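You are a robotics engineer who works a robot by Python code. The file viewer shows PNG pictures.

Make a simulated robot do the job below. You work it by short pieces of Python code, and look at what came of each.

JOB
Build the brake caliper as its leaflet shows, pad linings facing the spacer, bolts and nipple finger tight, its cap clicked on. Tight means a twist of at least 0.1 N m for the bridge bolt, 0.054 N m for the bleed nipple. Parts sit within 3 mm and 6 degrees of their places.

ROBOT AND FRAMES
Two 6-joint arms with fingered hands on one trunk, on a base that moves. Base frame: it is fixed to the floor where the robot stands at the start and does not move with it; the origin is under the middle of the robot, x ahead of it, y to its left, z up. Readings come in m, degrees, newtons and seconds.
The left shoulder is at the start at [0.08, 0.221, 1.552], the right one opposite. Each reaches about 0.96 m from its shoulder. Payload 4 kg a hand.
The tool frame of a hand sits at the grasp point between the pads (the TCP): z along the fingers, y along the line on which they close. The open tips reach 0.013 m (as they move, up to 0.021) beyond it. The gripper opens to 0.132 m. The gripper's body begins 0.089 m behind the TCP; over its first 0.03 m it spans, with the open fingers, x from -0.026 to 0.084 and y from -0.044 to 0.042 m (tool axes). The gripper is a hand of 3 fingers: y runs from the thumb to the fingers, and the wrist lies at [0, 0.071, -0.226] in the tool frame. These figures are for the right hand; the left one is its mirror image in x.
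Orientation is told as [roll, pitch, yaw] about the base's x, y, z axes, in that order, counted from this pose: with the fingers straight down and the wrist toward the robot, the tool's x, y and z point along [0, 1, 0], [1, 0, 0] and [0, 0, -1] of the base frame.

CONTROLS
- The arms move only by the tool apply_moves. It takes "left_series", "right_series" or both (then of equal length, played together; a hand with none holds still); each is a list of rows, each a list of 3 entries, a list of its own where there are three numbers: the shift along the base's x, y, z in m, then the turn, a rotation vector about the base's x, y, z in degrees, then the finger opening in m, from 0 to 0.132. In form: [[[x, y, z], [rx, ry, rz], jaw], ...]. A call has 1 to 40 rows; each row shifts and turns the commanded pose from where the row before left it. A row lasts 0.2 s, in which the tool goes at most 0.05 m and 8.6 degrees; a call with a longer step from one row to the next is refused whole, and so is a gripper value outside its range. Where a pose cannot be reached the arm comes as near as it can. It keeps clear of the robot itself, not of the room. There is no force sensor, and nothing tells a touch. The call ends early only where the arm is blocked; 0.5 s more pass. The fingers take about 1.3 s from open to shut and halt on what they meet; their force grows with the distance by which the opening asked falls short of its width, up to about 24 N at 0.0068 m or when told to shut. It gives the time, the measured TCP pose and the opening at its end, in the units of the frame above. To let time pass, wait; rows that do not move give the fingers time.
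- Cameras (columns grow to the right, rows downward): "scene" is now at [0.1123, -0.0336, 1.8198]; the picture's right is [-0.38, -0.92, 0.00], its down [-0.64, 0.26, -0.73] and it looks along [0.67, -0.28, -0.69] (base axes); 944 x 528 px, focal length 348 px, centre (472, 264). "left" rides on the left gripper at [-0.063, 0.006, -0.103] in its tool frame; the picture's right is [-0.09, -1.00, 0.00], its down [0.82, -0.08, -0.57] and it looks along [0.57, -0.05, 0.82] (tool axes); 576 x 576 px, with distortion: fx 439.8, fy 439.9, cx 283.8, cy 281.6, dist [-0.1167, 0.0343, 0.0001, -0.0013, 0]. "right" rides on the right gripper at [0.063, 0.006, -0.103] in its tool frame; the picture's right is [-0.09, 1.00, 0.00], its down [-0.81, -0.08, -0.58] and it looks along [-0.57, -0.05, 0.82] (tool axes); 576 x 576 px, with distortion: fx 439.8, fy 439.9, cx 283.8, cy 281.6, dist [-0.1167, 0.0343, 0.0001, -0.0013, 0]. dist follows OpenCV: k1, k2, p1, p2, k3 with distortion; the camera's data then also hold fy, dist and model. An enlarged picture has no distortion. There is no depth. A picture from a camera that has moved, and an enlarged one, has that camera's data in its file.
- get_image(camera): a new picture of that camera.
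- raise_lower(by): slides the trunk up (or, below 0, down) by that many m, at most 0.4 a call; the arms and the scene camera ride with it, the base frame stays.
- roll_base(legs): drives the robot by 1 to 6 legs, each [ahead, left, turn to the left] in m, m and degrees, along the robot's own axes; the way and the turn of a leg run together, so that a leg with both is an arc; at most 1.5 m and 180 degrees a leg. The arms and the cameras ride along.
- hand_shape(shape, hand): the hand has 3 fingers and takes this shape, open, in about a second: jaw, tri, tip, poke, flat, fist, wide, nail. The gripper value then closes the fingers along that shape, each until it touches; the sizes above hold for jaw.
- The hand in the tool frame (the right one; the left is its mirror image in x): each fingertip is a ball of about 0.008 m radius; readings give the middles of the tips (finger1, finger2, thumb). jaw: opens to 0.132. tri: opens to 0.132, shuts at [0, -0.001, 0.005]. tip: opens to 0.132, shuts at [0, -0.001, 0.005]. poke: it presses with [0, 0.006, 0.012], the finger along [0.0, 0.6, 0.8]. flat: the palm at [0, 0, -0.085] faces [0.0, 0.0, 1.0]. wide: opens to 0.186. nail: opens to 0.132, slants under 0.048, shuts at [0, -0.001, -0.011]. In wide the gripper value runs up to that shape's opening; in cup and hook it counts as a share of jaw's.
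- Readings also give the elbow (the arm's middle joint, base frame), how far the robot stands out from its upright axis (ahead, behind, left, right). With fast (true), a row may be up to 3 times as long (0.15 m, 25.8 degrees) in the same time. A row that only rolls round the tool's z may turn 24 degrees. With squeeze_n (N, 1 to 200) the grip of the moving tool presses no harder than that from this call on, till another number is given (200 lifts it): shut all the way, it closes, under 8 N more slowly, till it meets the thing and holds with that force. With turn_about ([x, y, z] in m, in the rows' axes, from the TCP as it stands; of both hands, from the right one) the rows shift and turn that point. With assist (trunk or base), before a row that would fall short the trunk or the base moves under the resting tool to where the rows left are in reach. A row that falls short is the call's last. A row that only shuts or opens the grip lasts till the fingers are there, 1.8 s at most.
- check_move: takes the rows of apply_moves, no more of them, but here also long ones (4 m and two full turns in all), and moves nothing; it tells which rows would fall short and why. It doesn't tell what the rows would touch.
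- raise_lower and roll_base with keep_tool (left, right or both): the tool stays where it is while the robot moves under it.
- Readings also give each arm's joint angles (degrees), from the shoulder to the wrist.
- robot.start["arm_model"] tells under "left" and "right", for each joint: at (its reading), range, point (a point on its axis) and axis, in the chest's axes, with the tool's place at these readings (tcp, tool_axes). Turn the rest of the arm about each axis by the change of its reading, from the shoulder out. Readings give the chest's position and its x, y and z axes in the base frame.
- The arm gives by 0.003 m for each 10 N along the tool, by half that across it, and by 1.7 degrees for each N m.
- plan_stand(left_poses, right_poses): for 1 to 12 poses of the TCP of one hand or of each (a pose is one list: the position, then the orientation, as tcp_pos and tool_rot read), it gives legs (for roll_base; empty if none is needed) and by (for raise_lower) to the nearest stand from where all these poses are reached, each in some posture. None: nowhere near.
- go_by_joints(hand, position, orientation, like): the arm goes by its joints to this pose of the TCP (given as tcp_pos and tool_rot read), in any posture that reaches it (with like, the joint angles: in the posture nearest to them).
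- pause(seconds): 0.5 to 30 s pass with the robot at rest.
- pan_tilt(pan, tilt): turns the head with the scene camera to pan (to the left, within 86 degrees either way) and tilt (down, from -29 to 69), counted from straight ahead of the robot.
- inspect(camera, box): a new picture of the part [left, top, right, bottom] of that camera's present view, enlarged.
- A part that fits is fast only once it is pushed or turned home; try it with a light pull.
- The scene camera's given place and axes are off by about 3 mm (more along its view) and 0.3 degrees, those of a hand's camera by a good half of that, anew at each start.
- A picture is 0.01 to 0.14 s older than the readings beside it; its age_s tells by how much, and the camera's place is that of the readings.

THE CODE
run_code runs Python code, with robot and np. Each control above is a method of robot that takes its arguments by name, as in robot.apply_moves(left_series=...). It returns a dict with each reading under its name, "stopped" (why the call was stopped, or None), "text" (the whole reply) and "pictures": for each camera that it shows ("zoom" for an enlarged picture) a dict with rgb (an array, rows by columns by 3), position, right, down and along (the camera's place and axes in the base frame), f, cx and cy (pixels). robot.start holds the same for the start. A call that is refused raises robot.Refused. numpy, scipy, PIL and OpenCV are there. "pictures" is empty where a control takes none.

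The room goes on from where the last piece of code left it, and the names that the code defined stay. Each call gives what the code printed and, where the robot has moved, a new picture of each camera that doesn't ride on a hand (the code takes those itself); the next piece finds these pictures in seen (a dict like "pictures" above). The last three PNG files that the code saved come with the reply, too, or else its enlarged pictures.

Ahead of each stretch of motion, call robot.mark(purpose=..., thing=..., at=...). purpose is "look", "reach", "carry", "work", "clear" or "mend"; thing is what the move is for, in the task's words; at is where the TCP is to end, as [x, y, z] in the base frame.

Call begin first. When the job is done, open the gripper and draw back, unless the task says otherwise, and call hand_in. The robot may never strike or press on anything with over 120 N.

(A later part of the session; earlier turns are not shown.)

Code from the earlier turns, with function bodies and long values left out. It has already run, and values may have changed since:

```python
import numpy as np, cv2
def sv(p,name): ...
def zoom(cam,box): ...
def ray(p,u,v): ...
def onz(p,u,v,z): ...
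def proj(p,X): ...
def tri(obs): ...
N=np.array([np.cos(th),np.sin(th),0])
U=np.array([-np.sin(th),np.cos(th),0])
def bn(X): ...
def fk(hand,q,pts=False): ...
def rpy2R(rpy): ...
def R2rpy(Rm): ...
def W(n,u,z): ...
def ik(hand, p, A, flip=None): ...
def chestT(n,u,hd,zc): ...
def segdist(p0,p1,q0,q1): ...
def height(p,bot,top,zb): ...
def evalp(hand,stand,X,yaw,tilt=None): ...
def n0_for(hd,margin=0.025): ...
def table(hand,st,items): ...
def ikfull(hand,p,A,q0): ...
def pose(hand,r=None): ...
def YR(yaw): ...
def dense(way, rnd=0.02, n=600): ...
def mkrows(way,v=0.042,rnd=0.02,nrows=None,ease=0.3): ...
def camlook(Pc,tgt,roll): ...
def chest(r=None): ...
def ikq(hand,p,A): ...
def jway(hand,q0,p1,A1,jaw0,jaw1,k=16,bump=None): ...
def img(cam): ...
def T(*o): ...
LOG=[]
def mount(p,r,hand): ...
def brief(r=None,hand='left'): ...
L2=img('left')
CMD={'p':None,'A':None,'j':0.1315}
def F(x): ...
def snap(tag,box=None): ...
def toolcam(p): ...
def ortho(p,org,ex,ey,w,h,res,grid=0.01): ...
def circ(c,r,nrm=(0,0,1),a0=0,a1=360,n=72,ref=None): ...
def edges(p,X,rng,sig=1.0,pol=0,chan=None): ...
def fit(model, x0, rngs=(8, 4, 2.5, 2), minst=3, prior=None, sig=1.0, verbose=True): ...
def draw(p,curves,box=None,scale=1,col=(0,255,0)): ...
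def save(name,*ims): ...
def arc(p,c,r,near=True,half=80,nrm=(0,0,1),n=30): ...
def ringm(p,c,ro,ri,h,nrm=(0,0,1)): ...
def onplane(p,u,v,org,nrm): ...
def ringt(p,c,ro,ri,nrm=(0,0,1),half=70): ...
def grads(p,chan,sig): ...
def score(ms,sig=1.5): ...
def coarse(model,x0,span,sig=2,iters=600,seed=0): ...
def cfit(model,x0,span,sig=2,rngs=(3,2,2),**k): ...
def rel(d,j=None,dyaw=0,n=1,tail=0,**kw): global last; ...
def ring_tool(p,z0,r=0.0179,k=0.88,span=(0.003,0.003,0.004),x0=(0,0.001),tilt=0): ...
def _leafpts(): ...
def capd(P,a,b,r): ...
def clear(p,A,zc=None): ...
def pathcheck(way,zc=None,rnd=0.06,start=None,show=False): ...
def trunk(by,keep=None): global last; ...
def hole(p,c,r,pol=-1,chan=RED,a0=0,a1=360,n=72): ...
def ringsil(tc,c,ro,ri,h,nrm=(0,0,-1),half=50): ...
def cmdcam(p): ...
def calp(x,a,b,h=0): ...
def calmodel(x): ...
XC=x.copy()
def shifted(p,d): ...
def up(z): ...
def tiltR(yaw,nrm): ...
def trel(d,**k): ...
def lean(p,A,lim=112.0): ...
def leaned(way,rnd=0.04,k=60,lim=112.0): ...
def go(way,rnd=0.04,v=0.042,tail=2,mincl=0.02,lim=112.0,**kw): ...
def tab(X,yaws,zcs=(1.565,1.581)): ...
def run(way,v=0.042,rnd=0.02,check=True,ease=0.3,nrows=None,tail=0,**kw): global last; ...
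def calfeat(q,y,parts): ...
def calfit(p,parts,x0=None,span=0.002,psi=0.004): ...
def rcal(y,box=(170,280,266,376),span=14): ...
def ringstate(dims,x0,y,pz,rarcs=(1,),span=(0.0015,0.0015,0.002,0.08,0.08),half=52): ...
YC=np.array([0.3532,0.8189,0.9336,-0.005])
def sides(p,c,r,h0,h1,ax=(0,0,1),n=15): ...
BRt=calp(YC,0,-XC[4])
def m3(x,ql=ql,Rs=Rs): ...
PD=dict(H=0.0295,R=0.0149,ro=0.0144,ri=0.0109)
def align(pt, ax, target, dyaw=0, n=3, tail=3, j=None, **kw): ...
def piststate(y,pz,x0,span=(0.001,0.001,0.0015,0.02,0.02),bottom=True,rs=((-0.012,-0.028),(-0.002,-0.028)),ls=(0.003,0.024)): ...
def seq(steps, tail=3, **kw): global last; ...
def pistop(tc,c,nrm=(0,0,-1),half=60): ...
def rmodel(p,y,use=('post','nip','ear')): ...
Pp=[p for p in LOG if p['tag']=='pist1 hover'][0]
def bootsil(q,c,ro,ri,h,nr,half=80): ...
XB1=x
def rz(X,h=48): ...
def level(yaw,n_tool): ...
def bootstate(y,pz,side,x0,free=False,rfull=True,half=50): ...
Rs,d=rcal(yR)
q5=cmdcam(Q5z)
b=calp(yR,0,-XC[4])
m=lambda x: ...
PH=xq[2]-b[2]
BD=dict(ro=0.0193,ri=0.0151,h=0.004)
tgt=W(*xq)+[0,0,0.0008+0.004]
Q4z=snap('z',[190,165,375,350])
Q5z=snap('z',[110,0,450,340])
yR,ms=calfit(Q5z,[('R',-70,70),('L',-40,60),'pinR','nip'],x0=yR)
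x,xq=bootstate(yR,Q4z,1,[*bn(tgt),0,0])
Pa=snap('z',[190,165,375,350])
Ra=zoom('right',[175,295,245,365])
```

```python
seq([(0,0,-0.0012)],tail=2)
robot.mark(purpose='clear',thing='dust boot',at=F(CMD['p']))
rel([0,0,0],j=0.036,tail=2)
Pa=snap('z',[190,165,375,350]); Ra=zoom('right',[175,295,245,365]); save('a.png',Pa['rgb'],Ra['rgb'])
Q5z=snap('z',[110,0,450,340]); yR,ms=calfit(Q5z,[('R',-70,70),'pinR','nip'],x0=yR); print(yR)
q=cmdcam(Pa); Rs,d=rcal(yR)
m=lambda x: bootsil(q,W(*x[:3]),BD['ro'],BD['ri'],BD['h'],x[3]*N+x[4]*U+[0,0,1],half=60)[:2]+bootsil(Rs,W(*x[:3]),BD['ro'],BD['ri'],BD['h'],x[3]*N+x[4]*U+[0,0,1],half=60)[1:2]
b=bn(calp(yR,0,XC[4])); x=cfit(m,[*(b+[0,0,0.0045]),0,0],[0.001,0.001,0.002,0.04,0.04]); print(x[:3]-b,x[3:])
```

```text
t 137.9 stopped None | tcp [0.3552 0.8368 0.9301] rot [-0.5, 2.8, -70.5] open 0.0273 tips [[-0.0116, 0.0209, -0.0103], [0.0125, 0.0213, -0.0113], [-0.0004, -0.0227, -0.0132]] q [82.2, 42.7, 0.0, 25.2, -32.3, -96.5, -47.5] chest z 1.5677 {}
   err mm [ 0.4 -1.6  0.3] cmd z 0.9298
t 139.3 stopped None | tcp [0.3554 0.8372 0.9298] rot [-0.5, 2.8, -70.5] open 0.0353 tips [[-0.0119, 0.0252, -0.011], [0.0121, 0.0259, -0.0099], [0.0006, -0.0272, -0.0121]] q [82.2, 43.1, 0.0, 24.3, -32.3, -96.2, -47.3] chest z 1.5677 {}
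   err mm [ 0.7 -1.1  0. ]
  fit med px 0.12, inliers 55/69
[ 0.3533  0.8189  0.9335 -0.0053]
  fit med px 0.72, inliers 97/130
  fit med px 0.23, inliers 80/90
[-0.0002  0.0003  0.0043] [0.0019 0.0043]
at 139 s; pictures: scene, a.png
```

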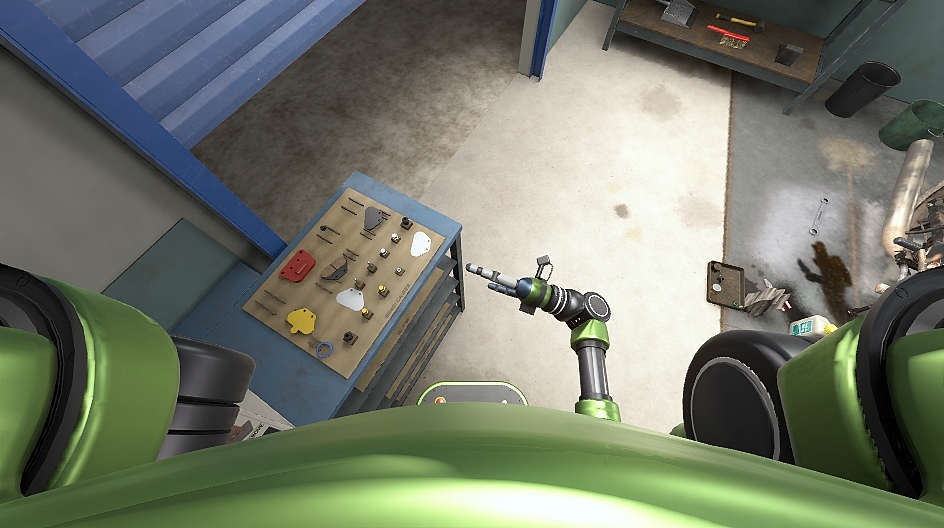

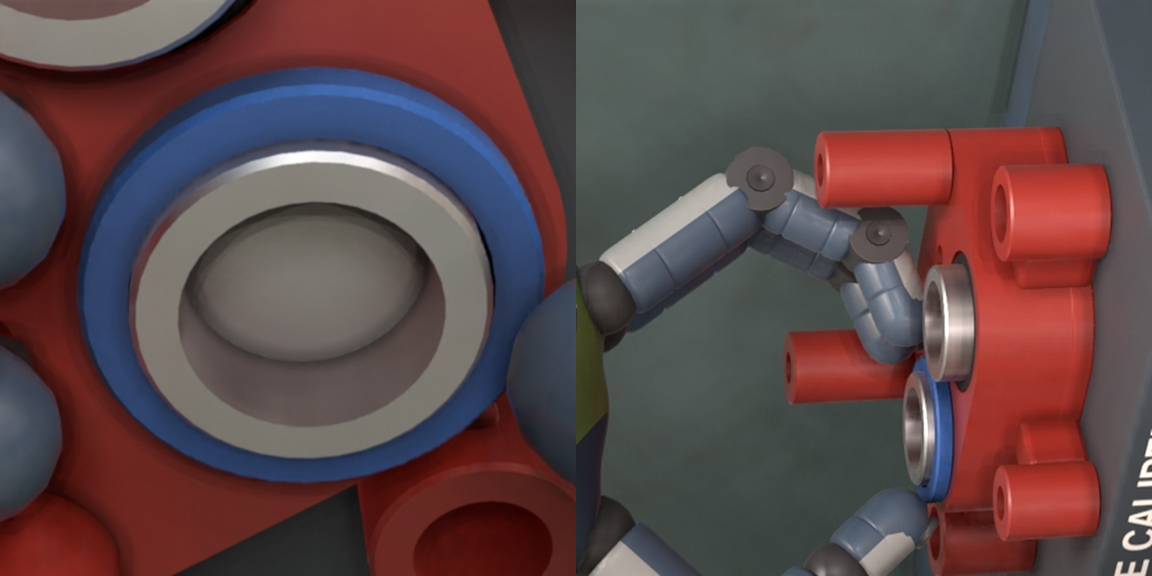

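```python
nr=XB1[3]*N+XB1[4]*U+[0,0,1]; A=tiltR(40,nr); rc=W(*XB1[:3])
tg=rc-A@np.array([0,0.0005,0.004])
print(clear(tg,A))
robot.mark(purpose='reach',thing='dust boot (second)',at=F(rc))
way=[(up(0.995),CMD['A'],0.036),(W(0.335,0.68,1.015),YR(-10),0.044),(W(0.26,0.53,1.0),YR(30),0.044),(tg-A[:,2]*0.05,A,0.044),(tg,A,0.044)]
ok=go(way,rnd=0.04)
if ok:
    P2=snap('boot1 low'); P2z=snap('z',[150,120,420,390]); tc=toolcam(P2z)
    m=lambda x: bootsil(tc,np.array(x[:3]),BD['ro'],BD['ri'],BD['h'],[x[3],x[4],-1],half=75)
    x=cfit(m,[0,0.0005,0.004,0,0],[0.004,0.004,0.004,0.1,0.1]); print(x,bn(CMD['p']+CMD['A']@x[:3]))
    save('a.png',P2['rgb'],draw(tc,[a[1] for a in m(x)])); sv(rz(rc),'b.png')
```

```text
{'cl': np.float64(0.0833543017475553), 'q6': np.float64(77.41990602753512), 'D': np.float64(0.4797510507661617), 'q1': np.float64(61.20794690482846), 'q4': np.float64(108.78829699393486)}
max lean 31.9, at end 0.0
path: clearance 0.027  wrist 112  reach 0.712  q1 82
t 147.4 stopped None | tcp [0.1106 0.5125 0.9028] rot [-15.4, -0.4, 40.2] open 0.0434 tips [[-0.0116, 0.0304, -0.0097], [0.0115, 0.0304, -0.0099], [0.0001, -0.031, -0.0125]] q [63.3, -29.2, 0.0, 108.5, 42.6, -78.6, 63.2] chest z 1.5678 {}
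   err mm (n,u,z) [ 0.7  0.6 -1.1] rows 35
  fit med px 0.47, inliers 111/120
[ 0.0006 -0.0003  0.0026 -0.0063  0.002 ] [0.1099 0.5116 0.9012]
at 147 s; pictures: scene, a.png, b.png
```

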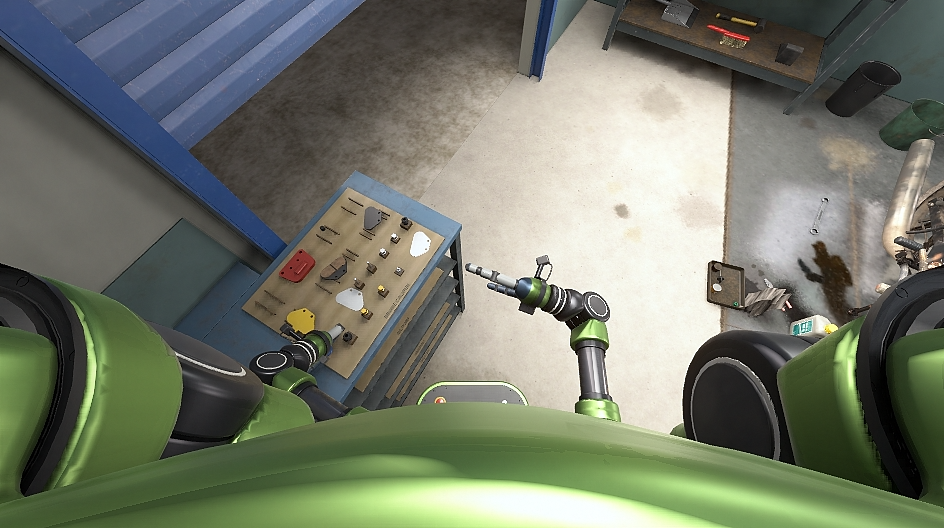

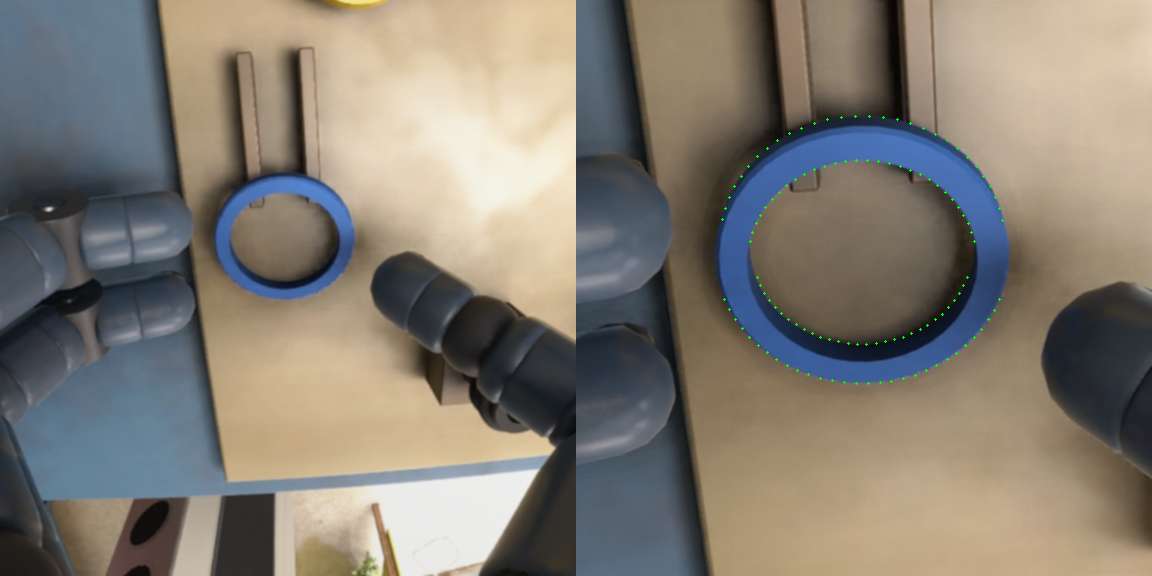

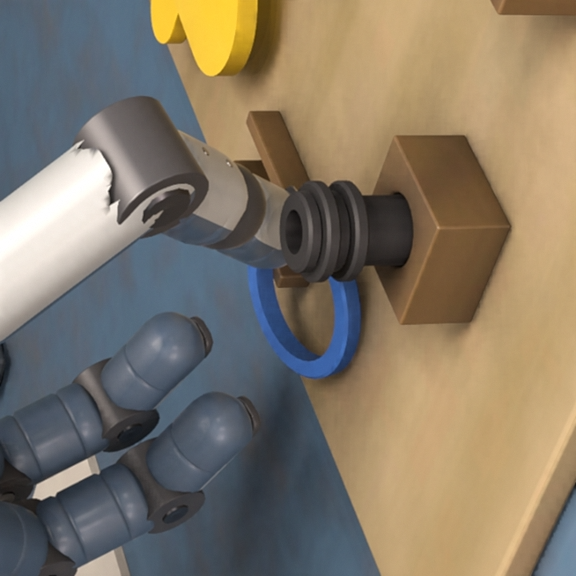

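```python
Rz=rz(rc); X,e=tri([(cmdcam(Pp),336,298),(Rz,294,230)]); print('bush1 top',bn(X),e); BUSH1=X
def thumbpts(p,A,j):
    t=-(j/2+0.009); pts=[np.array([0,t,-0.012]),np.array([0,t-0.015,-0.026]),np.array([0,t-0.036,-0.048])]
    return [p+A@q for q in pts]
pf=CMD['p']+CMD['A']@np.array([0.0006,-0.0008,0.0128]); th=thumbpts(pf,CMD['A'],0.044)
P=np.array([X-[0,0,h] for h in np.linspace(0.004,0.02,10)])
print('gap',min(capd(P,th[0],th[1],0.0095),capd(P,th[1],th[2],0.011))-0.0105,[bn(t) for t in th])
```

```text
bush1 top [0.0708 0.4543 0.9271] [np.float64(5.932931903555847e-05), np.float64(5.932931903546903e-05)]
gap 0.0008880220999289614 [array([0.1043, 0.4806, 0.9026]), array([0.0982, 0.4663, 0.9159]), array([0.089 , 0.4463, 0.9369])]
at 147 s; pictures: 355_zoom.png
```

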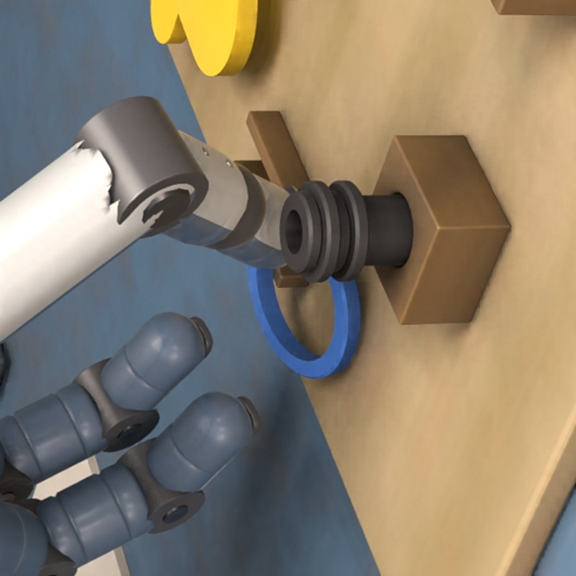

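```python
rc=CMD['p']+CMD['A']@x[:3]; A=tiltR(52,nr); tg=rc-A@np.array([0,0.0003,-0.0103])
th=thumbpts(tg,A,0.044); print('gap',min(capd(P,th[0],th[1],0.0095),capd(P,th[1],th[2],0.011))-0.0105)
run([(tg-A[:,2]*0.006,A,0.044),(tg,A,0.044)],nrows=5,rnd=0.003,tail=3)
Pa=snap('z',[150,130,420,400]); tc=toolcam(Pa)
m=lambda x: bootsil(tc,np.array(x[:3]),BD['ro'],BD['ri'],BD['h'],[x[3],x[4],-1],half=75)
x=cfit(m,[0,0.0005,-0.01,0,0],[0.003,0.003,0.003,0.06,0.06]); print(x)
if abs(x[0])<0.002 and abs(x[1])<0.002 and x[2]<-0.009:
    rel([0,0,0],j=0.0,squeeze_n=5)
    robot.mark(purpose='carry',thing='dust boot (second)',at=F(W(0.353,0.798,0.932)))
    rel([0,0,0.032],n=4,tail=1)
    Pb=snap('z',[190,165,375,350]); tc=toolcam(Pb)
    m=lambda x: bootsil(tc,np.array(x[:3]),BD['ro'],BD['ri'],BD['h'],[x[3],x[4],-1],half=50)
    xh=cfit(m,[0,0.0,-0.01,0,0],[0.003,0.003,0.004,0.1,0.1]); print(xh)
    save('a.png',Pa['rgb'],draw(tc,[a[1] for a in m(xh)]))
```

```text
gap 0.013382295056210821
t 149.1 stopped None | tcp [0.1125 0.5111 0.8913] rot [-15.3, 2.7, 51.8] open 0.0434 tips [[-0.0116, 0.0304, -0.0097], [0.0115, 0.0304, -0.0099], [0.0001, -0.031, -0.0125]] q [63.8, -30.0, 0.0, 106.2, 46.7, -69.6, 68.9] chest z 1.5678 {}
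   err mm (n,u,z) [-0.1  0.1  0. ] rows 8
  fit med px 0.47, inliers 108/120
[ 0.0004  0.0003 -0.0092 -0.0036 -0.0081]
t 150.3 stopped None | tcp [0.1123 0.5113 0.8917] rot [-15.3, 2.7, 51.8] open 0.0276 tips [[-0.0116, 0.0217, -0.0109], [0.0116, 0.0216, -0.0107], [-0.0004, -0.0225, -0.0131]] q [63.8, -30.1, 0.0, 106.3, 46.8, -69.7, 68.8] chest z 1.5678 {}
   err mm [-0.4  0.3  0.4]
t 151.6 stopped None | tcp [0.1124 0.5102 0.9245] rot [-15.3, 2.7, 51.8] open 0.0278 tips [[-0.0116, 0.0217, -0.0109], [0.0116, 0.0216, -0.0107], [-0.0004, -0.0225, -0.0131]] q [63.6, -31.6, 0.0, 112.6, 45.5, -72.8, 72.7] chest z 1.5678 {}
   err mm [-0.2 -0.8  1.2]
  fit med px 0.53, inliers 76/120
[-0.     -0.0016 -0.0083 -0.0156 -0.0768]
at 152 s; pictures: scene, a.png
```

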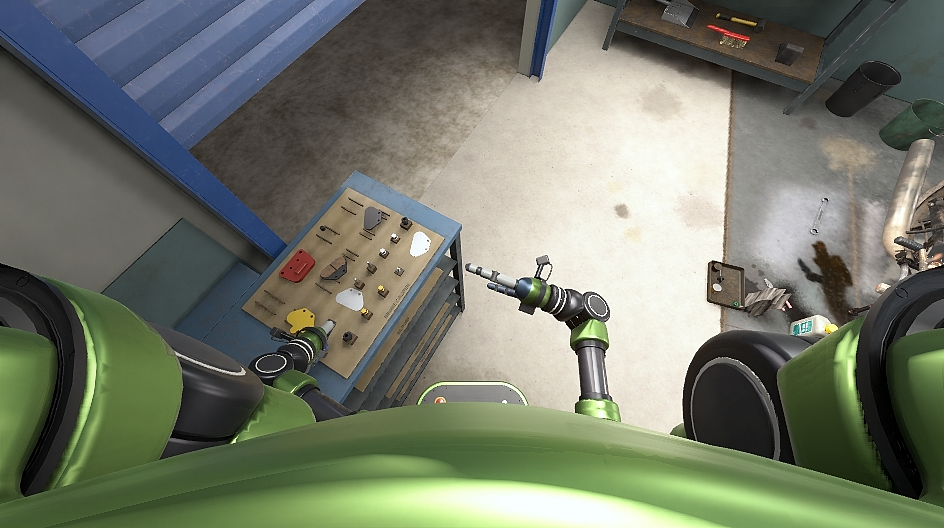

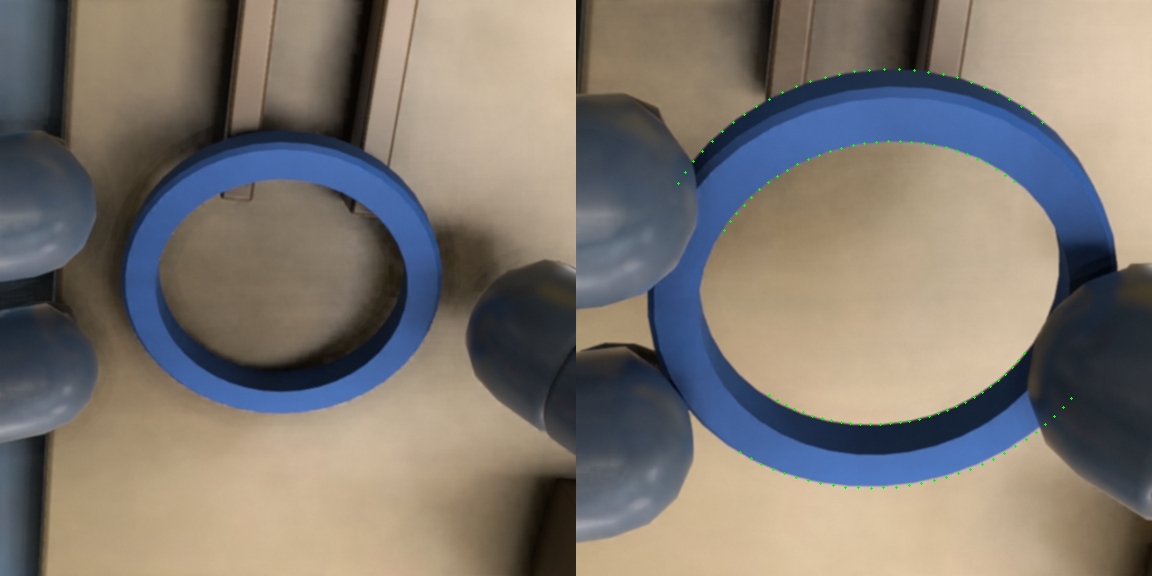

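```python
for yw in (-10.5,-15):
  for ny in (0,-0.03,-0.06):
    A=level(yw,[-0.016,ny,-1]); o=[]
    for z in (0.0112,0.005):
        tg=BRt+[0,0,z+0.004]-A@np.array([0,-0.0016,-0.009]); e=clear(tg,A); o.append(None if e is None else (round(e['cl'],3),round(e['q6'],1),round(e['D'],4)))
    print(yw,ny,o)
```

```text
-10.5 0 [(np.float64(0.061), np.float64(110.3), np.float64(0.714)), (np.float64(0.066), np.float64(107.4), np.float64(0.7175))]
-10.5 -0.03 [(np.float64(0.071), np.float64(105.8), np.float64(0.7206)), None]
-10.5 -0.06 [None, None]
-15 0 [(np.float64(0.063), np.float64(110.2), np.float64(0.7144)), (np.float64(0.065), np.float64(107.2), np.float64(0.7179))]
-15 -0.03 [None, None]
-15 -0.06 [None, None]
at 152 s; pictures: none, as the robot has not moved
```

```python
trunk(-0.008)
A=level(-11,[-0.016,-0.025,-1]); tg=BRt+[0,0,0.0067+0.004+0.004]-A@np.array([-0.0003,-0.0016,-0.009])
hv=tg.copy(); hv[2]=0.985
way=[(up(0.97),CMD['A'],0),(W(0.27,0.53,1.0),YR(40),0),(W(0.345,0.70,1.0),YR(10),0),(hv,A,0),(tg,A,0)]
ok=go(way,rnd=0.03,v=0.04,lim=113)
if ok:
    Q4z=snap('z',[190,165,375,350]); Q5z=snap('z',[130,20,490,380])
    save('a.png',Q5z['rgb'],Q4z['rgb']); sv(zoom('right',[170,280,266,376]),'b.png')
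```

```text
t 152.4 stopped None | tcp [0.1129 0.5101 0.9166] rot [-15.3, 2.6, 51.8] open 0.0276 tips [[-0.0116, 0.0217, -0.0109], [0.0116, 0.0216, -0.0107], [0.0007, -0.0227, -0.0113]] q [63.5, -31.6, 0.0, 112.7, 45.5, -72.9, 72.8] chest z 1.5601 {}
   err mm [ 0.3 -1.   1.3] [-0.812, 0.028]
max lean 25.8, at end 0.0
path: clearance 0.010  wrist 115  reach 0.715  q1 85
NOT RUN: clearance
at 152 s; pictures: scene
```

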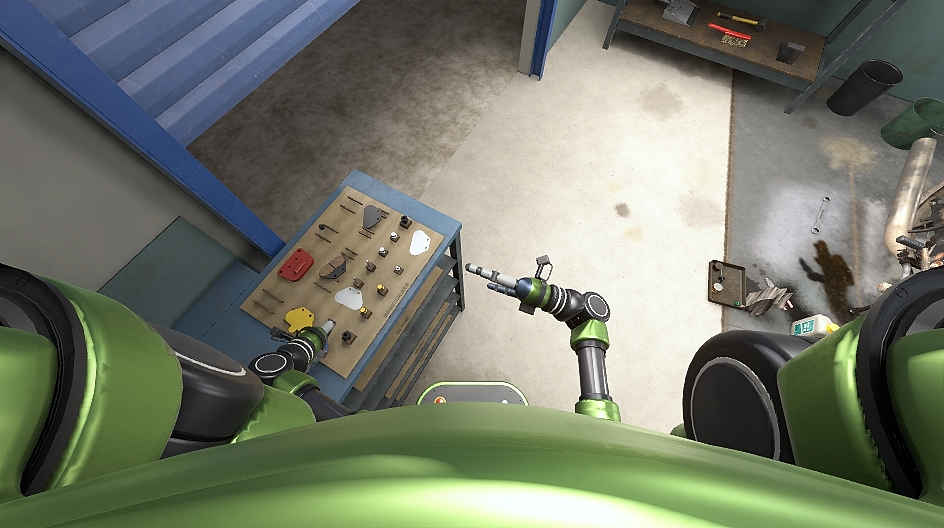

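```python
import io,contextlib
def quiet(f,*a,**k):
    with contextlib.redirect_stdout(io.StringIO()): return f(*a,**k)
def evalway(way,rnd=0.03,lim=112.0):
    w=quiet(leaned,way,rnd,40,lim); E=[clear(p,A) for p,A,j in w]
    if any(e is None for e in E): return None
    t,Pd,Rd,Jd=dense([(CMD['p'],CMD['A'],CMD['j'])]+w,0)
    return round(min(e['cl'] for e in E),3),round(max(e['q6'] for e in E),1),round(max(e['D'] for e in E),3),round(t[-1],2)
for n1,n2,z1,y1,y2 in [(0.27,0.345,1.0,40,10),(0.33,0.39,1.0,40,10),(0.33,0.39,1.03,40,20),(0.33,0.39,1.03,55,35),(0.36,0.40,1.02,40,20),(0.30,0.37,1.05,50,30)]:
    way=[(up(0.97),CMD['A'],0),(W(n1,0.53,z1),YR(y1),0),(W(n2,0.70,z1),YR(y2),0),(hv,A,0),(tg,A,0)]
    print(n1,n2,z1,y1,y2,evalway(way,lim=113))
```

```text
0.27 0.345 1.0 40 10 (np.float64(0.01), np.float64(113.4), np.float64(0.715), np.float64(0.71))
0.33 0.39 1.0 40 10 (np.float64(0.01), np.float64(113.4), np.float64(0.715), np.float64(0.75))
0.33 0.39 1.03 40 20 (np.float64(0.01), np.float64(113.3), np.float64(0.715), np.float64(0.82))
0.33 0.39 1.03 55 35 (np.float64(0.01), np.float64(113.3), np.float64(0.715), np.float64(0.9))
0.36 0.4 1.02 40 20 (np.float64(0.01), np.float64(113.3), np.float64(0.715), np.float64(0.83))
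0.3 0.37 1.05 50 30 (np.float64(0.01), np.float64(113.3), np.float64(0.715), np.float64(0.87))
at 152 s; pictures: none, as the robot has not moved
```

```python
way=[(up(0.97),CMD['A'],0),(W(0.33,0.53,1.02),YR(40),0),(W(0.38,0.70,1.02),YR(15),0),(hv,A,0),(tg,A,0)]
w=quiet(leaned,way,0.03,40,113)
for p,A_,j in w[::2]:
    e=clear(p,A_); print(bn(p).round(3),R2rpy(A_).round(0),round(e['cl'],3),round(e['q6']),round(e['D'],3))
```

```text
[0.113 0.511 0.932] [-15.   3.  52.] 0.081 73 0.448
[0.117 0.511 0.962] [-15.   3.  52.] 0.08 77 0.421
[0.141 0.513 0.976] [-13.   2.  50.] 0.077 83 0.422
[0.174 0.516 0.984] [-11.   2.  48.] 0.069 89 0.436
[0.206 0.519 0.991] [-9.  1. 47.] 0.057 94 0.455
[0.238 0.522 0.999] [-6.  1. 45.] 0.062 99 0.478
[0.271 0.525 1.006] [-4.  0. 43.] 0.07 103 0.504
[0.303 0.528 1.014] [-2.  0. 41.] 0.068 105 0.532
[0.329 0.539 1.019] [ 0.  0. 39.] 0.064 108 0.559
[0.341 0.568 1.02 ] [ 0.  0. 34.] 0.051 113 0.575
[0.351 0.601 1.02 ] [-4. -1. 33.] 0.039 113 0.574
[0.36  0.632 1.02 ] [-7. -4. 31.] 0.033 113 0.574
[0.37  0.664 1.02 ] [-10.  -7.  29.] 0.031 113 0.577
[0.377 0.695 1.019] [-12. -11.  26.] 0.031 113 0.581
[0.375 0.719 1.013] [-12. -15.  21.] 0.03 113 0.581
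[0.369 0.741 1.005] [-12. -19.  14.] 0.027 113 0.581
[0.364 0.764 0.998] [ -9. -22.   6.] 0.024 113 0.584
[0.358 0.785 0.989] [ -6. -24.  -3.] 0.021 113 0.592
[0.355 0.798 0.972] [ -3. -21.  -9.] 0.014 113 0.615
[0.354 0.799 0.939] [ -1.   1. -11.] 0.062 111 0.715
at 152 s; pictures: none, as the robot has not moved
```

```python
def at(yaw,z,ny=-0.025):
    A_=level(yaw,[-0.016,ny,-1]); p=BRt+[0,0,0.0147]-A_@np.array([-0.0003,-0.0016,-0.009]); p[2]=z; return (p,A_,0)
way=[(up(0.97),CMD['A'],0),(W(0.33,0.53,1.01),YR(45),0),(W(0.365,0.70,1.005),YR(45),0),at(42,0.99),at(30,0.955),at(10,0.943),(tg,A,0)]
print(evalway(way,rnd=0.02,lim=113.5))
ok=go(way,rnd=0.02,v=0.04,lim=113.5)
if ok:
    Q4z=snap('z',[190,165,375,350]); Q5z=snap('z',[130,20,490,380])
    save('a.png',Q5z['rgb'],Q4z['rgb']); sv(zoom('right',[170,280,266,376]),'b.png')
```

```text
(np.float64(0.023), np.float64(113.5), np.float64(0.715), np.float64(0.84))
max lean 0.1, at end 0.0
path: clearance 0.023  wrist 113  reach 0.715  q1 91
t 159.4 stopped None | tcp [0.3552 0.7985 0.9395] rot [-0.9, 1.7, -10.9] open 0.0276 tips [[-0.0112, 0.0222, -0.0116], [0.0116, 0.0216, -0.0107], [0.0002, -0.0223, -0.0129]] q [86.1, 43.3, 0.0, 27.5, 3.4, -112.3, 3.4] chest z 1.5587 {}
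   err mm (n,u,z) [ 0.9 -0.9  0.2] rows 30
at 159 s; pictures: scene, a.png, b.png
```

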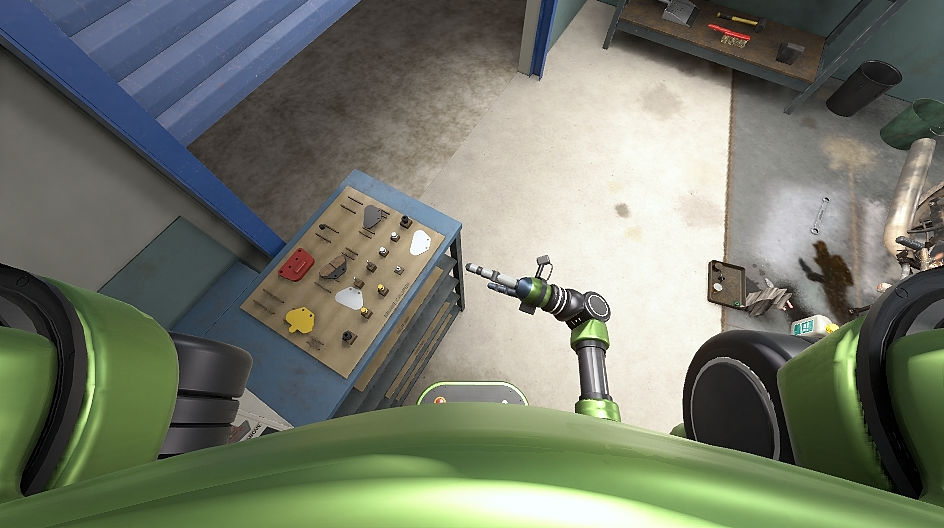

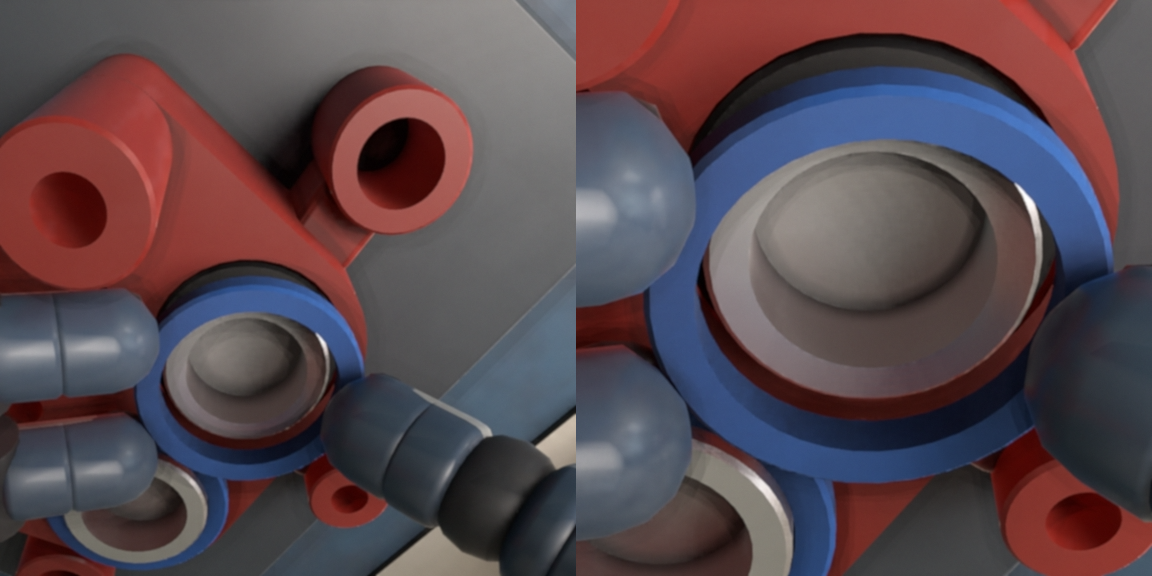

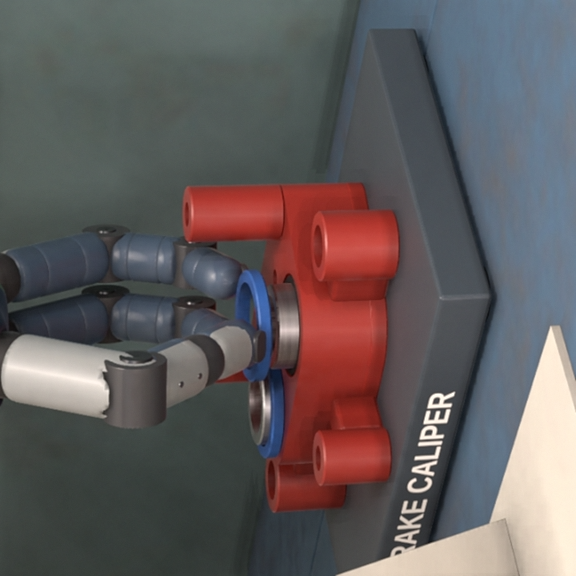

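```python
yR,ms=calfit(Q5z,['postR','earR','nip',('R',-35,45)],x0=YC); print(yR)
x,xq=bootstate(yR,Q4z,-1,[0.3531,0.7985,0.947,-0.02,-0.02])
```

```text
fit med px 0.28, inliers 99/128
[ 0.3528  0.8191  0.9333 -0.005 ]
  fit med px 0.71, inliers 114/130
  fit med px 0.37, inliers 46/60
  fit med px 0.48, inliers 159/240
shift [-4.9543  0.9661] boot top [ 0.3529  0.7985  0.9482 -0.0432 -0.0019  0.0193  0.0151  0.004 ] 
piston top [0.3527 0.7994 0.9401] bore [0.3527 0.7988 0.9333]
at 159 s; pictures: b.png
```

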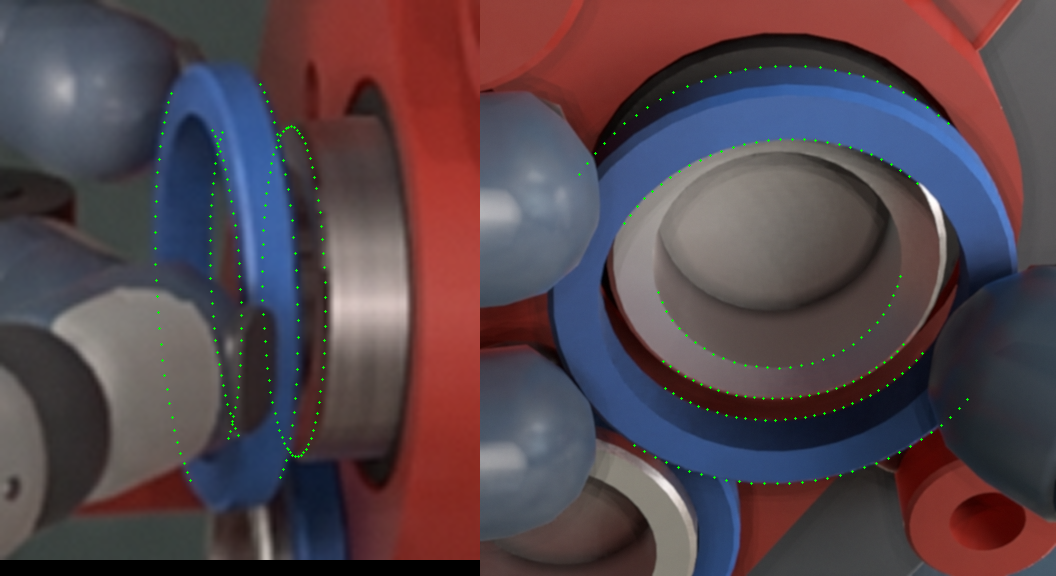

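```python
seq([(-0.0003,0.0008,-0.0015),(0,0,-0.0015),(0,0,-0.0012),(0,0,-0.0012),(0,0,-0.0014)])
Pa=snap('z',[190,165,375,350]); Ra=zoom('right',[175,295,245,365]); save('a.png',Pa['rgb'],Ra['rgb'])
```

```text
t 161.0 stopped None | tcp [0.3548 0.7995 0.9328] rot [-0.9, 1.7, -10.9] open 0.0262 tips [[-0.0118, 0.0207, -0.0109], [0.0116, 0.0216, -0.0107], [0.0001, -0.0213, -0.0112]] q [86.2, 45.7, 0.0, 21.5, 3.2, -108.8, 3.1] chest z 1.5587 {}
   err mm [ 0.9 -0.7  0.3] cmd z 0.9325
at 161 s; pictures: scene, a.png
```

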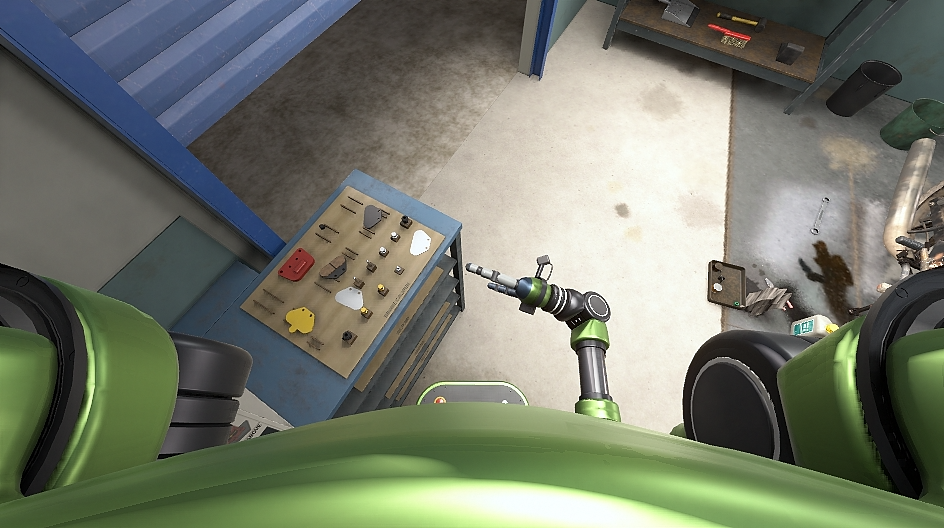

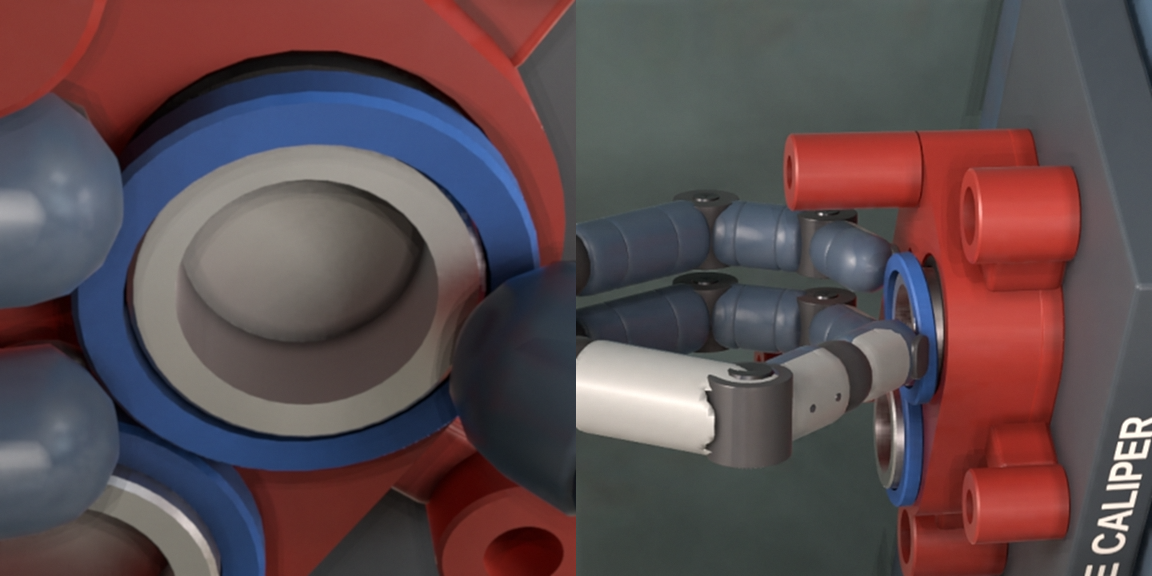

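```python
robot.mark(purpose='clear',thing='dust boot (second)',at=F(CMD['p']))
rel([0,0,0],j=0.036,tail=2)
Pa=snap('z',[190,165,375,350]); Ra=zoom('right',[175,295,245,365]); save('a.png',Pa['rgb'],Ra['rgb'])
Q5z=snap('z',[130,20,490,380]); yR,ms=calfit(Q5z,['postR','earR','nip'],x0=yR); print(yR)
q=cmdcam(Pa); Rs,d=rcal(yR)
m=lambda x: bootsil(q,W(*x[:3]),BD['ro'],BD['ri'],BD['h'],x[3]*N+x[4]*U+[0,0,1],half=60)[:2]+bootsil(Rs,W(*x[:3]),BD['ro'],BD['ri'],BD['h'],x[3]*N+x[4]*U+[0,0,1],half=75)[1:2]
b=bn(calp(yR,0,-XC[4])); x=cfit(m,[*(b+[0,0,0.0045]),0,0],[0.001,0.001,0.003,0.1,0.1]); print(x[:3]-b,x[3:])
```

```text
t 162.4 stopped None | tcp [0.3548 0.7997 0.9331] rot [-0.9, 1.7, -10.9] open 0.0354 tips [[-0.0121, 0.0254, -0.0122], [0.0119, 0.0265, -0.011], [0.0006, -0.0267, -0.0127]] q [86.2, 45.7, 0.0, 21.5, 3.2, -108.8, 3.1] chest z 1.5587 {}
   err mm [ 0.8 -0.4  0.6]
  fit med px 0.50, inliers 84/116
[ 0.3529  0.8182  0.9334 -0.0061]
  fit med px 0.74, inliers 110/130
  fit med px 0.25, inliers 81/90
[-0.0002  0.0005  0.0041] [-0.0011  0.0095]
at 162 s; pictures: scene, a.png
```

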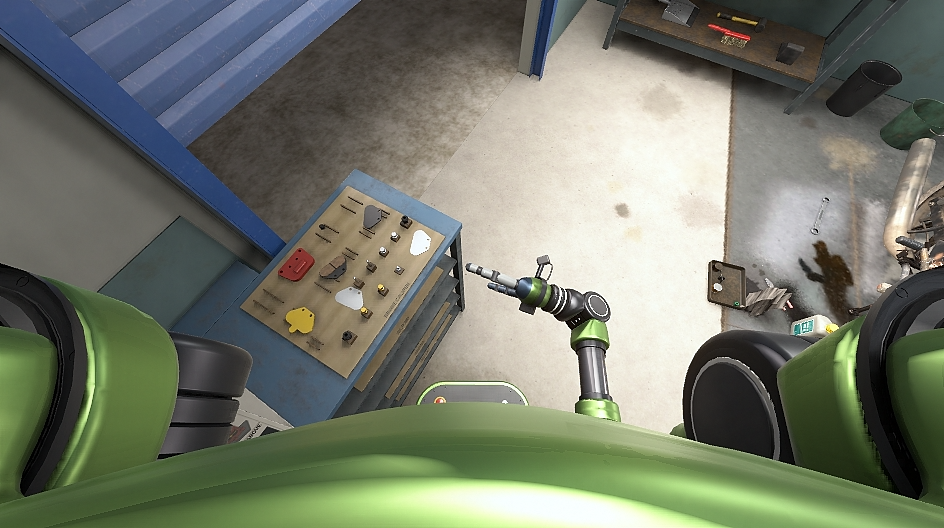

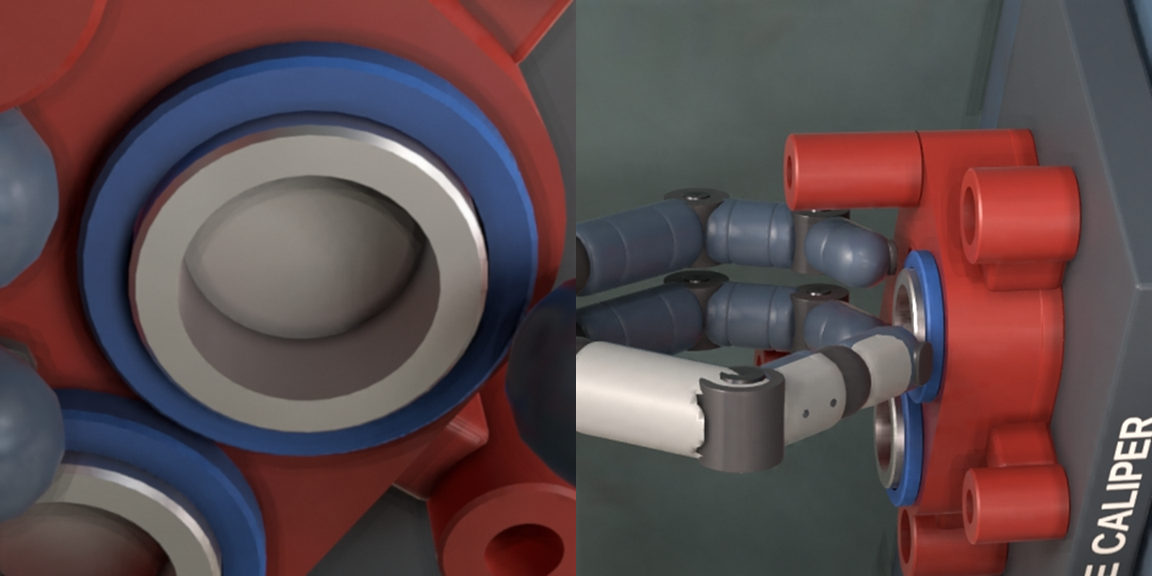

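```python
robot.mark(purpose='reach',thing='pad pin',at=F(W(0.137,0.32,0.942)))
trunk(0.027)
Pz=[p for p in LOG if p['tag']=='pist2 hover'][0]
print(T((cmdcam(Pz),292,524),(L2,199,130)),T((cmdcam(Pz),382,483),(L2,200,241)))
way=[(up(0.985),YR(10),0.036),(W(0.35,0.66,1.01),YR(35),0.08),(W(0.16,0.36,1.0),YR(15),0.13),(W(0.137,0.32,0.985),YR(10),0.13)]
print(evalway(way))
ok=go(way,rnd=0.04,tail=0)
if ok:
    last=robot.hand_shape(shape='tip',hand='left'); CMD['j']=0.132; brief()
    P1=snap('pin1 hover'); sv(P1,'a.png'); Rz=rz(W(0.137,0.29,0.925),70); sv(Rz,'b.png')
```

```text
t 163.3 stopped None | tcp [0.3534 0.8005 0.959 ] rot [-0.9, 1.7, -10.9] open 0.0354 tips [[-0.0121, 0.0254, -0.0122], [0.0119, 0.0265, -0.011], [0.0006, -0.0267, -0.0127]] q [86.2, 44.9, 0.0, 23.2, 3.3, -109.5, 3.1] chest z 1.5866 {}
   err mm [-0.5  0.4 -0.5] [-0.839, 0.001]
(array([0.1395, 0.3243, 0.9454]), array([0.1, 0.1])) (array([0.1388, 0.2672, 0.9448]), array([0., 0.]))
(np.float64(0.034), np.float64(113.0), np.float64(0.714), np.float64(0.76))
max lean 14.7, at end 0.0
path: clearance 0.034  wrist 114  reach 0.716  q1 87
t 169.2 stopped None | tcp [0.1376 0.3211 0.9861] rot [0.2, -0.2, 10.0] open 0.1301 tips [[-0.0124, 0.0725, 0.0045], [0.0118, 0.0727, 0.0054], [0.0001, -0.074, 0.0037]] q [25.5, -3.0, 0.0, 99.8, 40.2, -98.4, 90.7] chest z 1.586 {}
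   err mm (n,u,z) [0.6 1.1 1.1] rows 24
t 170.1 stopped None | tcp [0.1379 0.3211 0.9862] rot [0.2, -0.2, 9.9] open 0.1315 tips [[-0.0122, 0.0736, 0.0049], [0.0121, 0.0743, 0.0049], [0.0002, -0.0748, 0.004]] q [25.5, -3.0, 0.0, 99.8, 40.2, -98.4, 90.7] chest z 1.586 {}
at 170 s; pictures: scene, a.png, b.png
```

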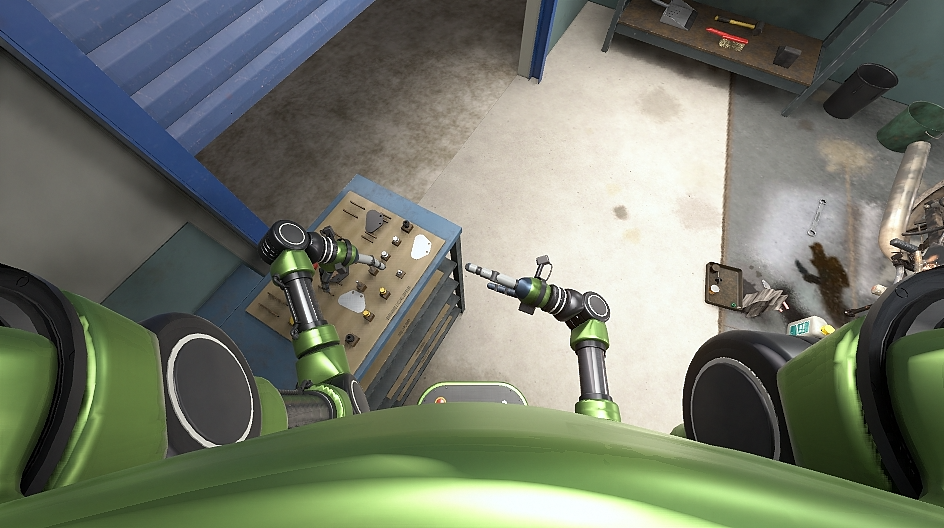

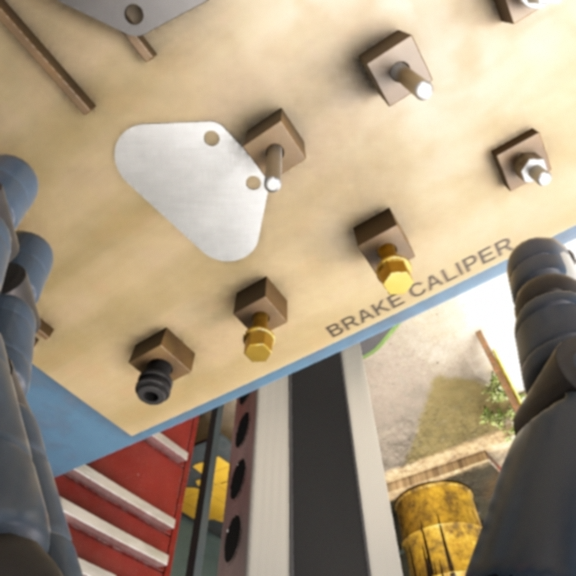

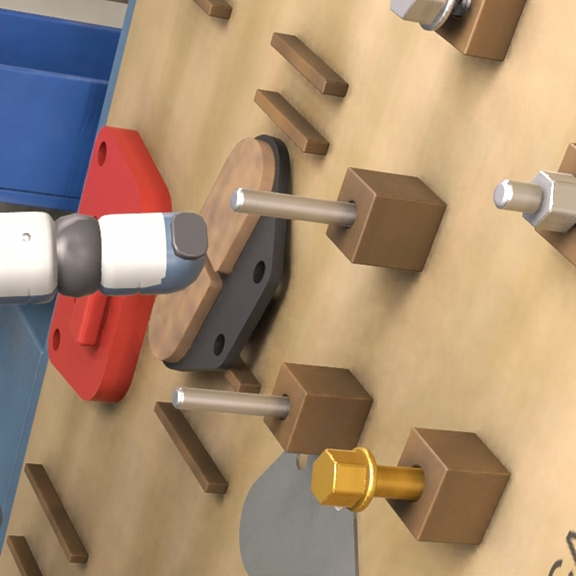

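```python
SH1=snap('shim1 from pin hover',[100,90,310,300]); PN=snap('z',[230,110,330,210]); GP=snap('z',[330,190,450,310]); NP=snap('z',[480,115,570,205]); PN2=snap('z',[350,20,450,120]); GP2=snap('z',[120,270,300,420])
X,e=tri([(cmdcam(PN),*proj(cmdcam(PN),onz(cmdcam(P1),273,184,0.945))),(Rz,178,398)]); print(bn(X),e)
A=CMD['A']; tg=X.copy(); tg[2]=0.964
run([(tg,A,0.02)],nrows=6,tail=3)
P2=snap('full'); P2z=snap('z',[190,150,380,340]); save('a.png',P2['rgb'],P2z['rgb']); save('b.png',SH1['rgb'],PN['rgb']); sv(rz(X+[0,0,0.02],60),'c.png')
```

```text
[0.1395 0.3231 0.9452] [np.float64(0.00031504392699332513), np.float64(0.0003150439269933738)]
t 172.4 stopped None | tcp [0.1388 0.3223 0.9639] rot [0.2, -0.2, 9.9] open 0.0236 tips [[-0.012, 0.0187, 0.0058], [0.0115, 0.019, 0.0053], [0.0001, -0.019, 0.0039]] q [26.3, -3.0, 0.0, 96.2, 39.9, -96.2, 87.8] chest z 1.586 {}
   err mm (n,u,z) [-0.7 -0.8 -0.1] rows 9
at 172 s; pictures: scene, a.png, b.png, c.png
```

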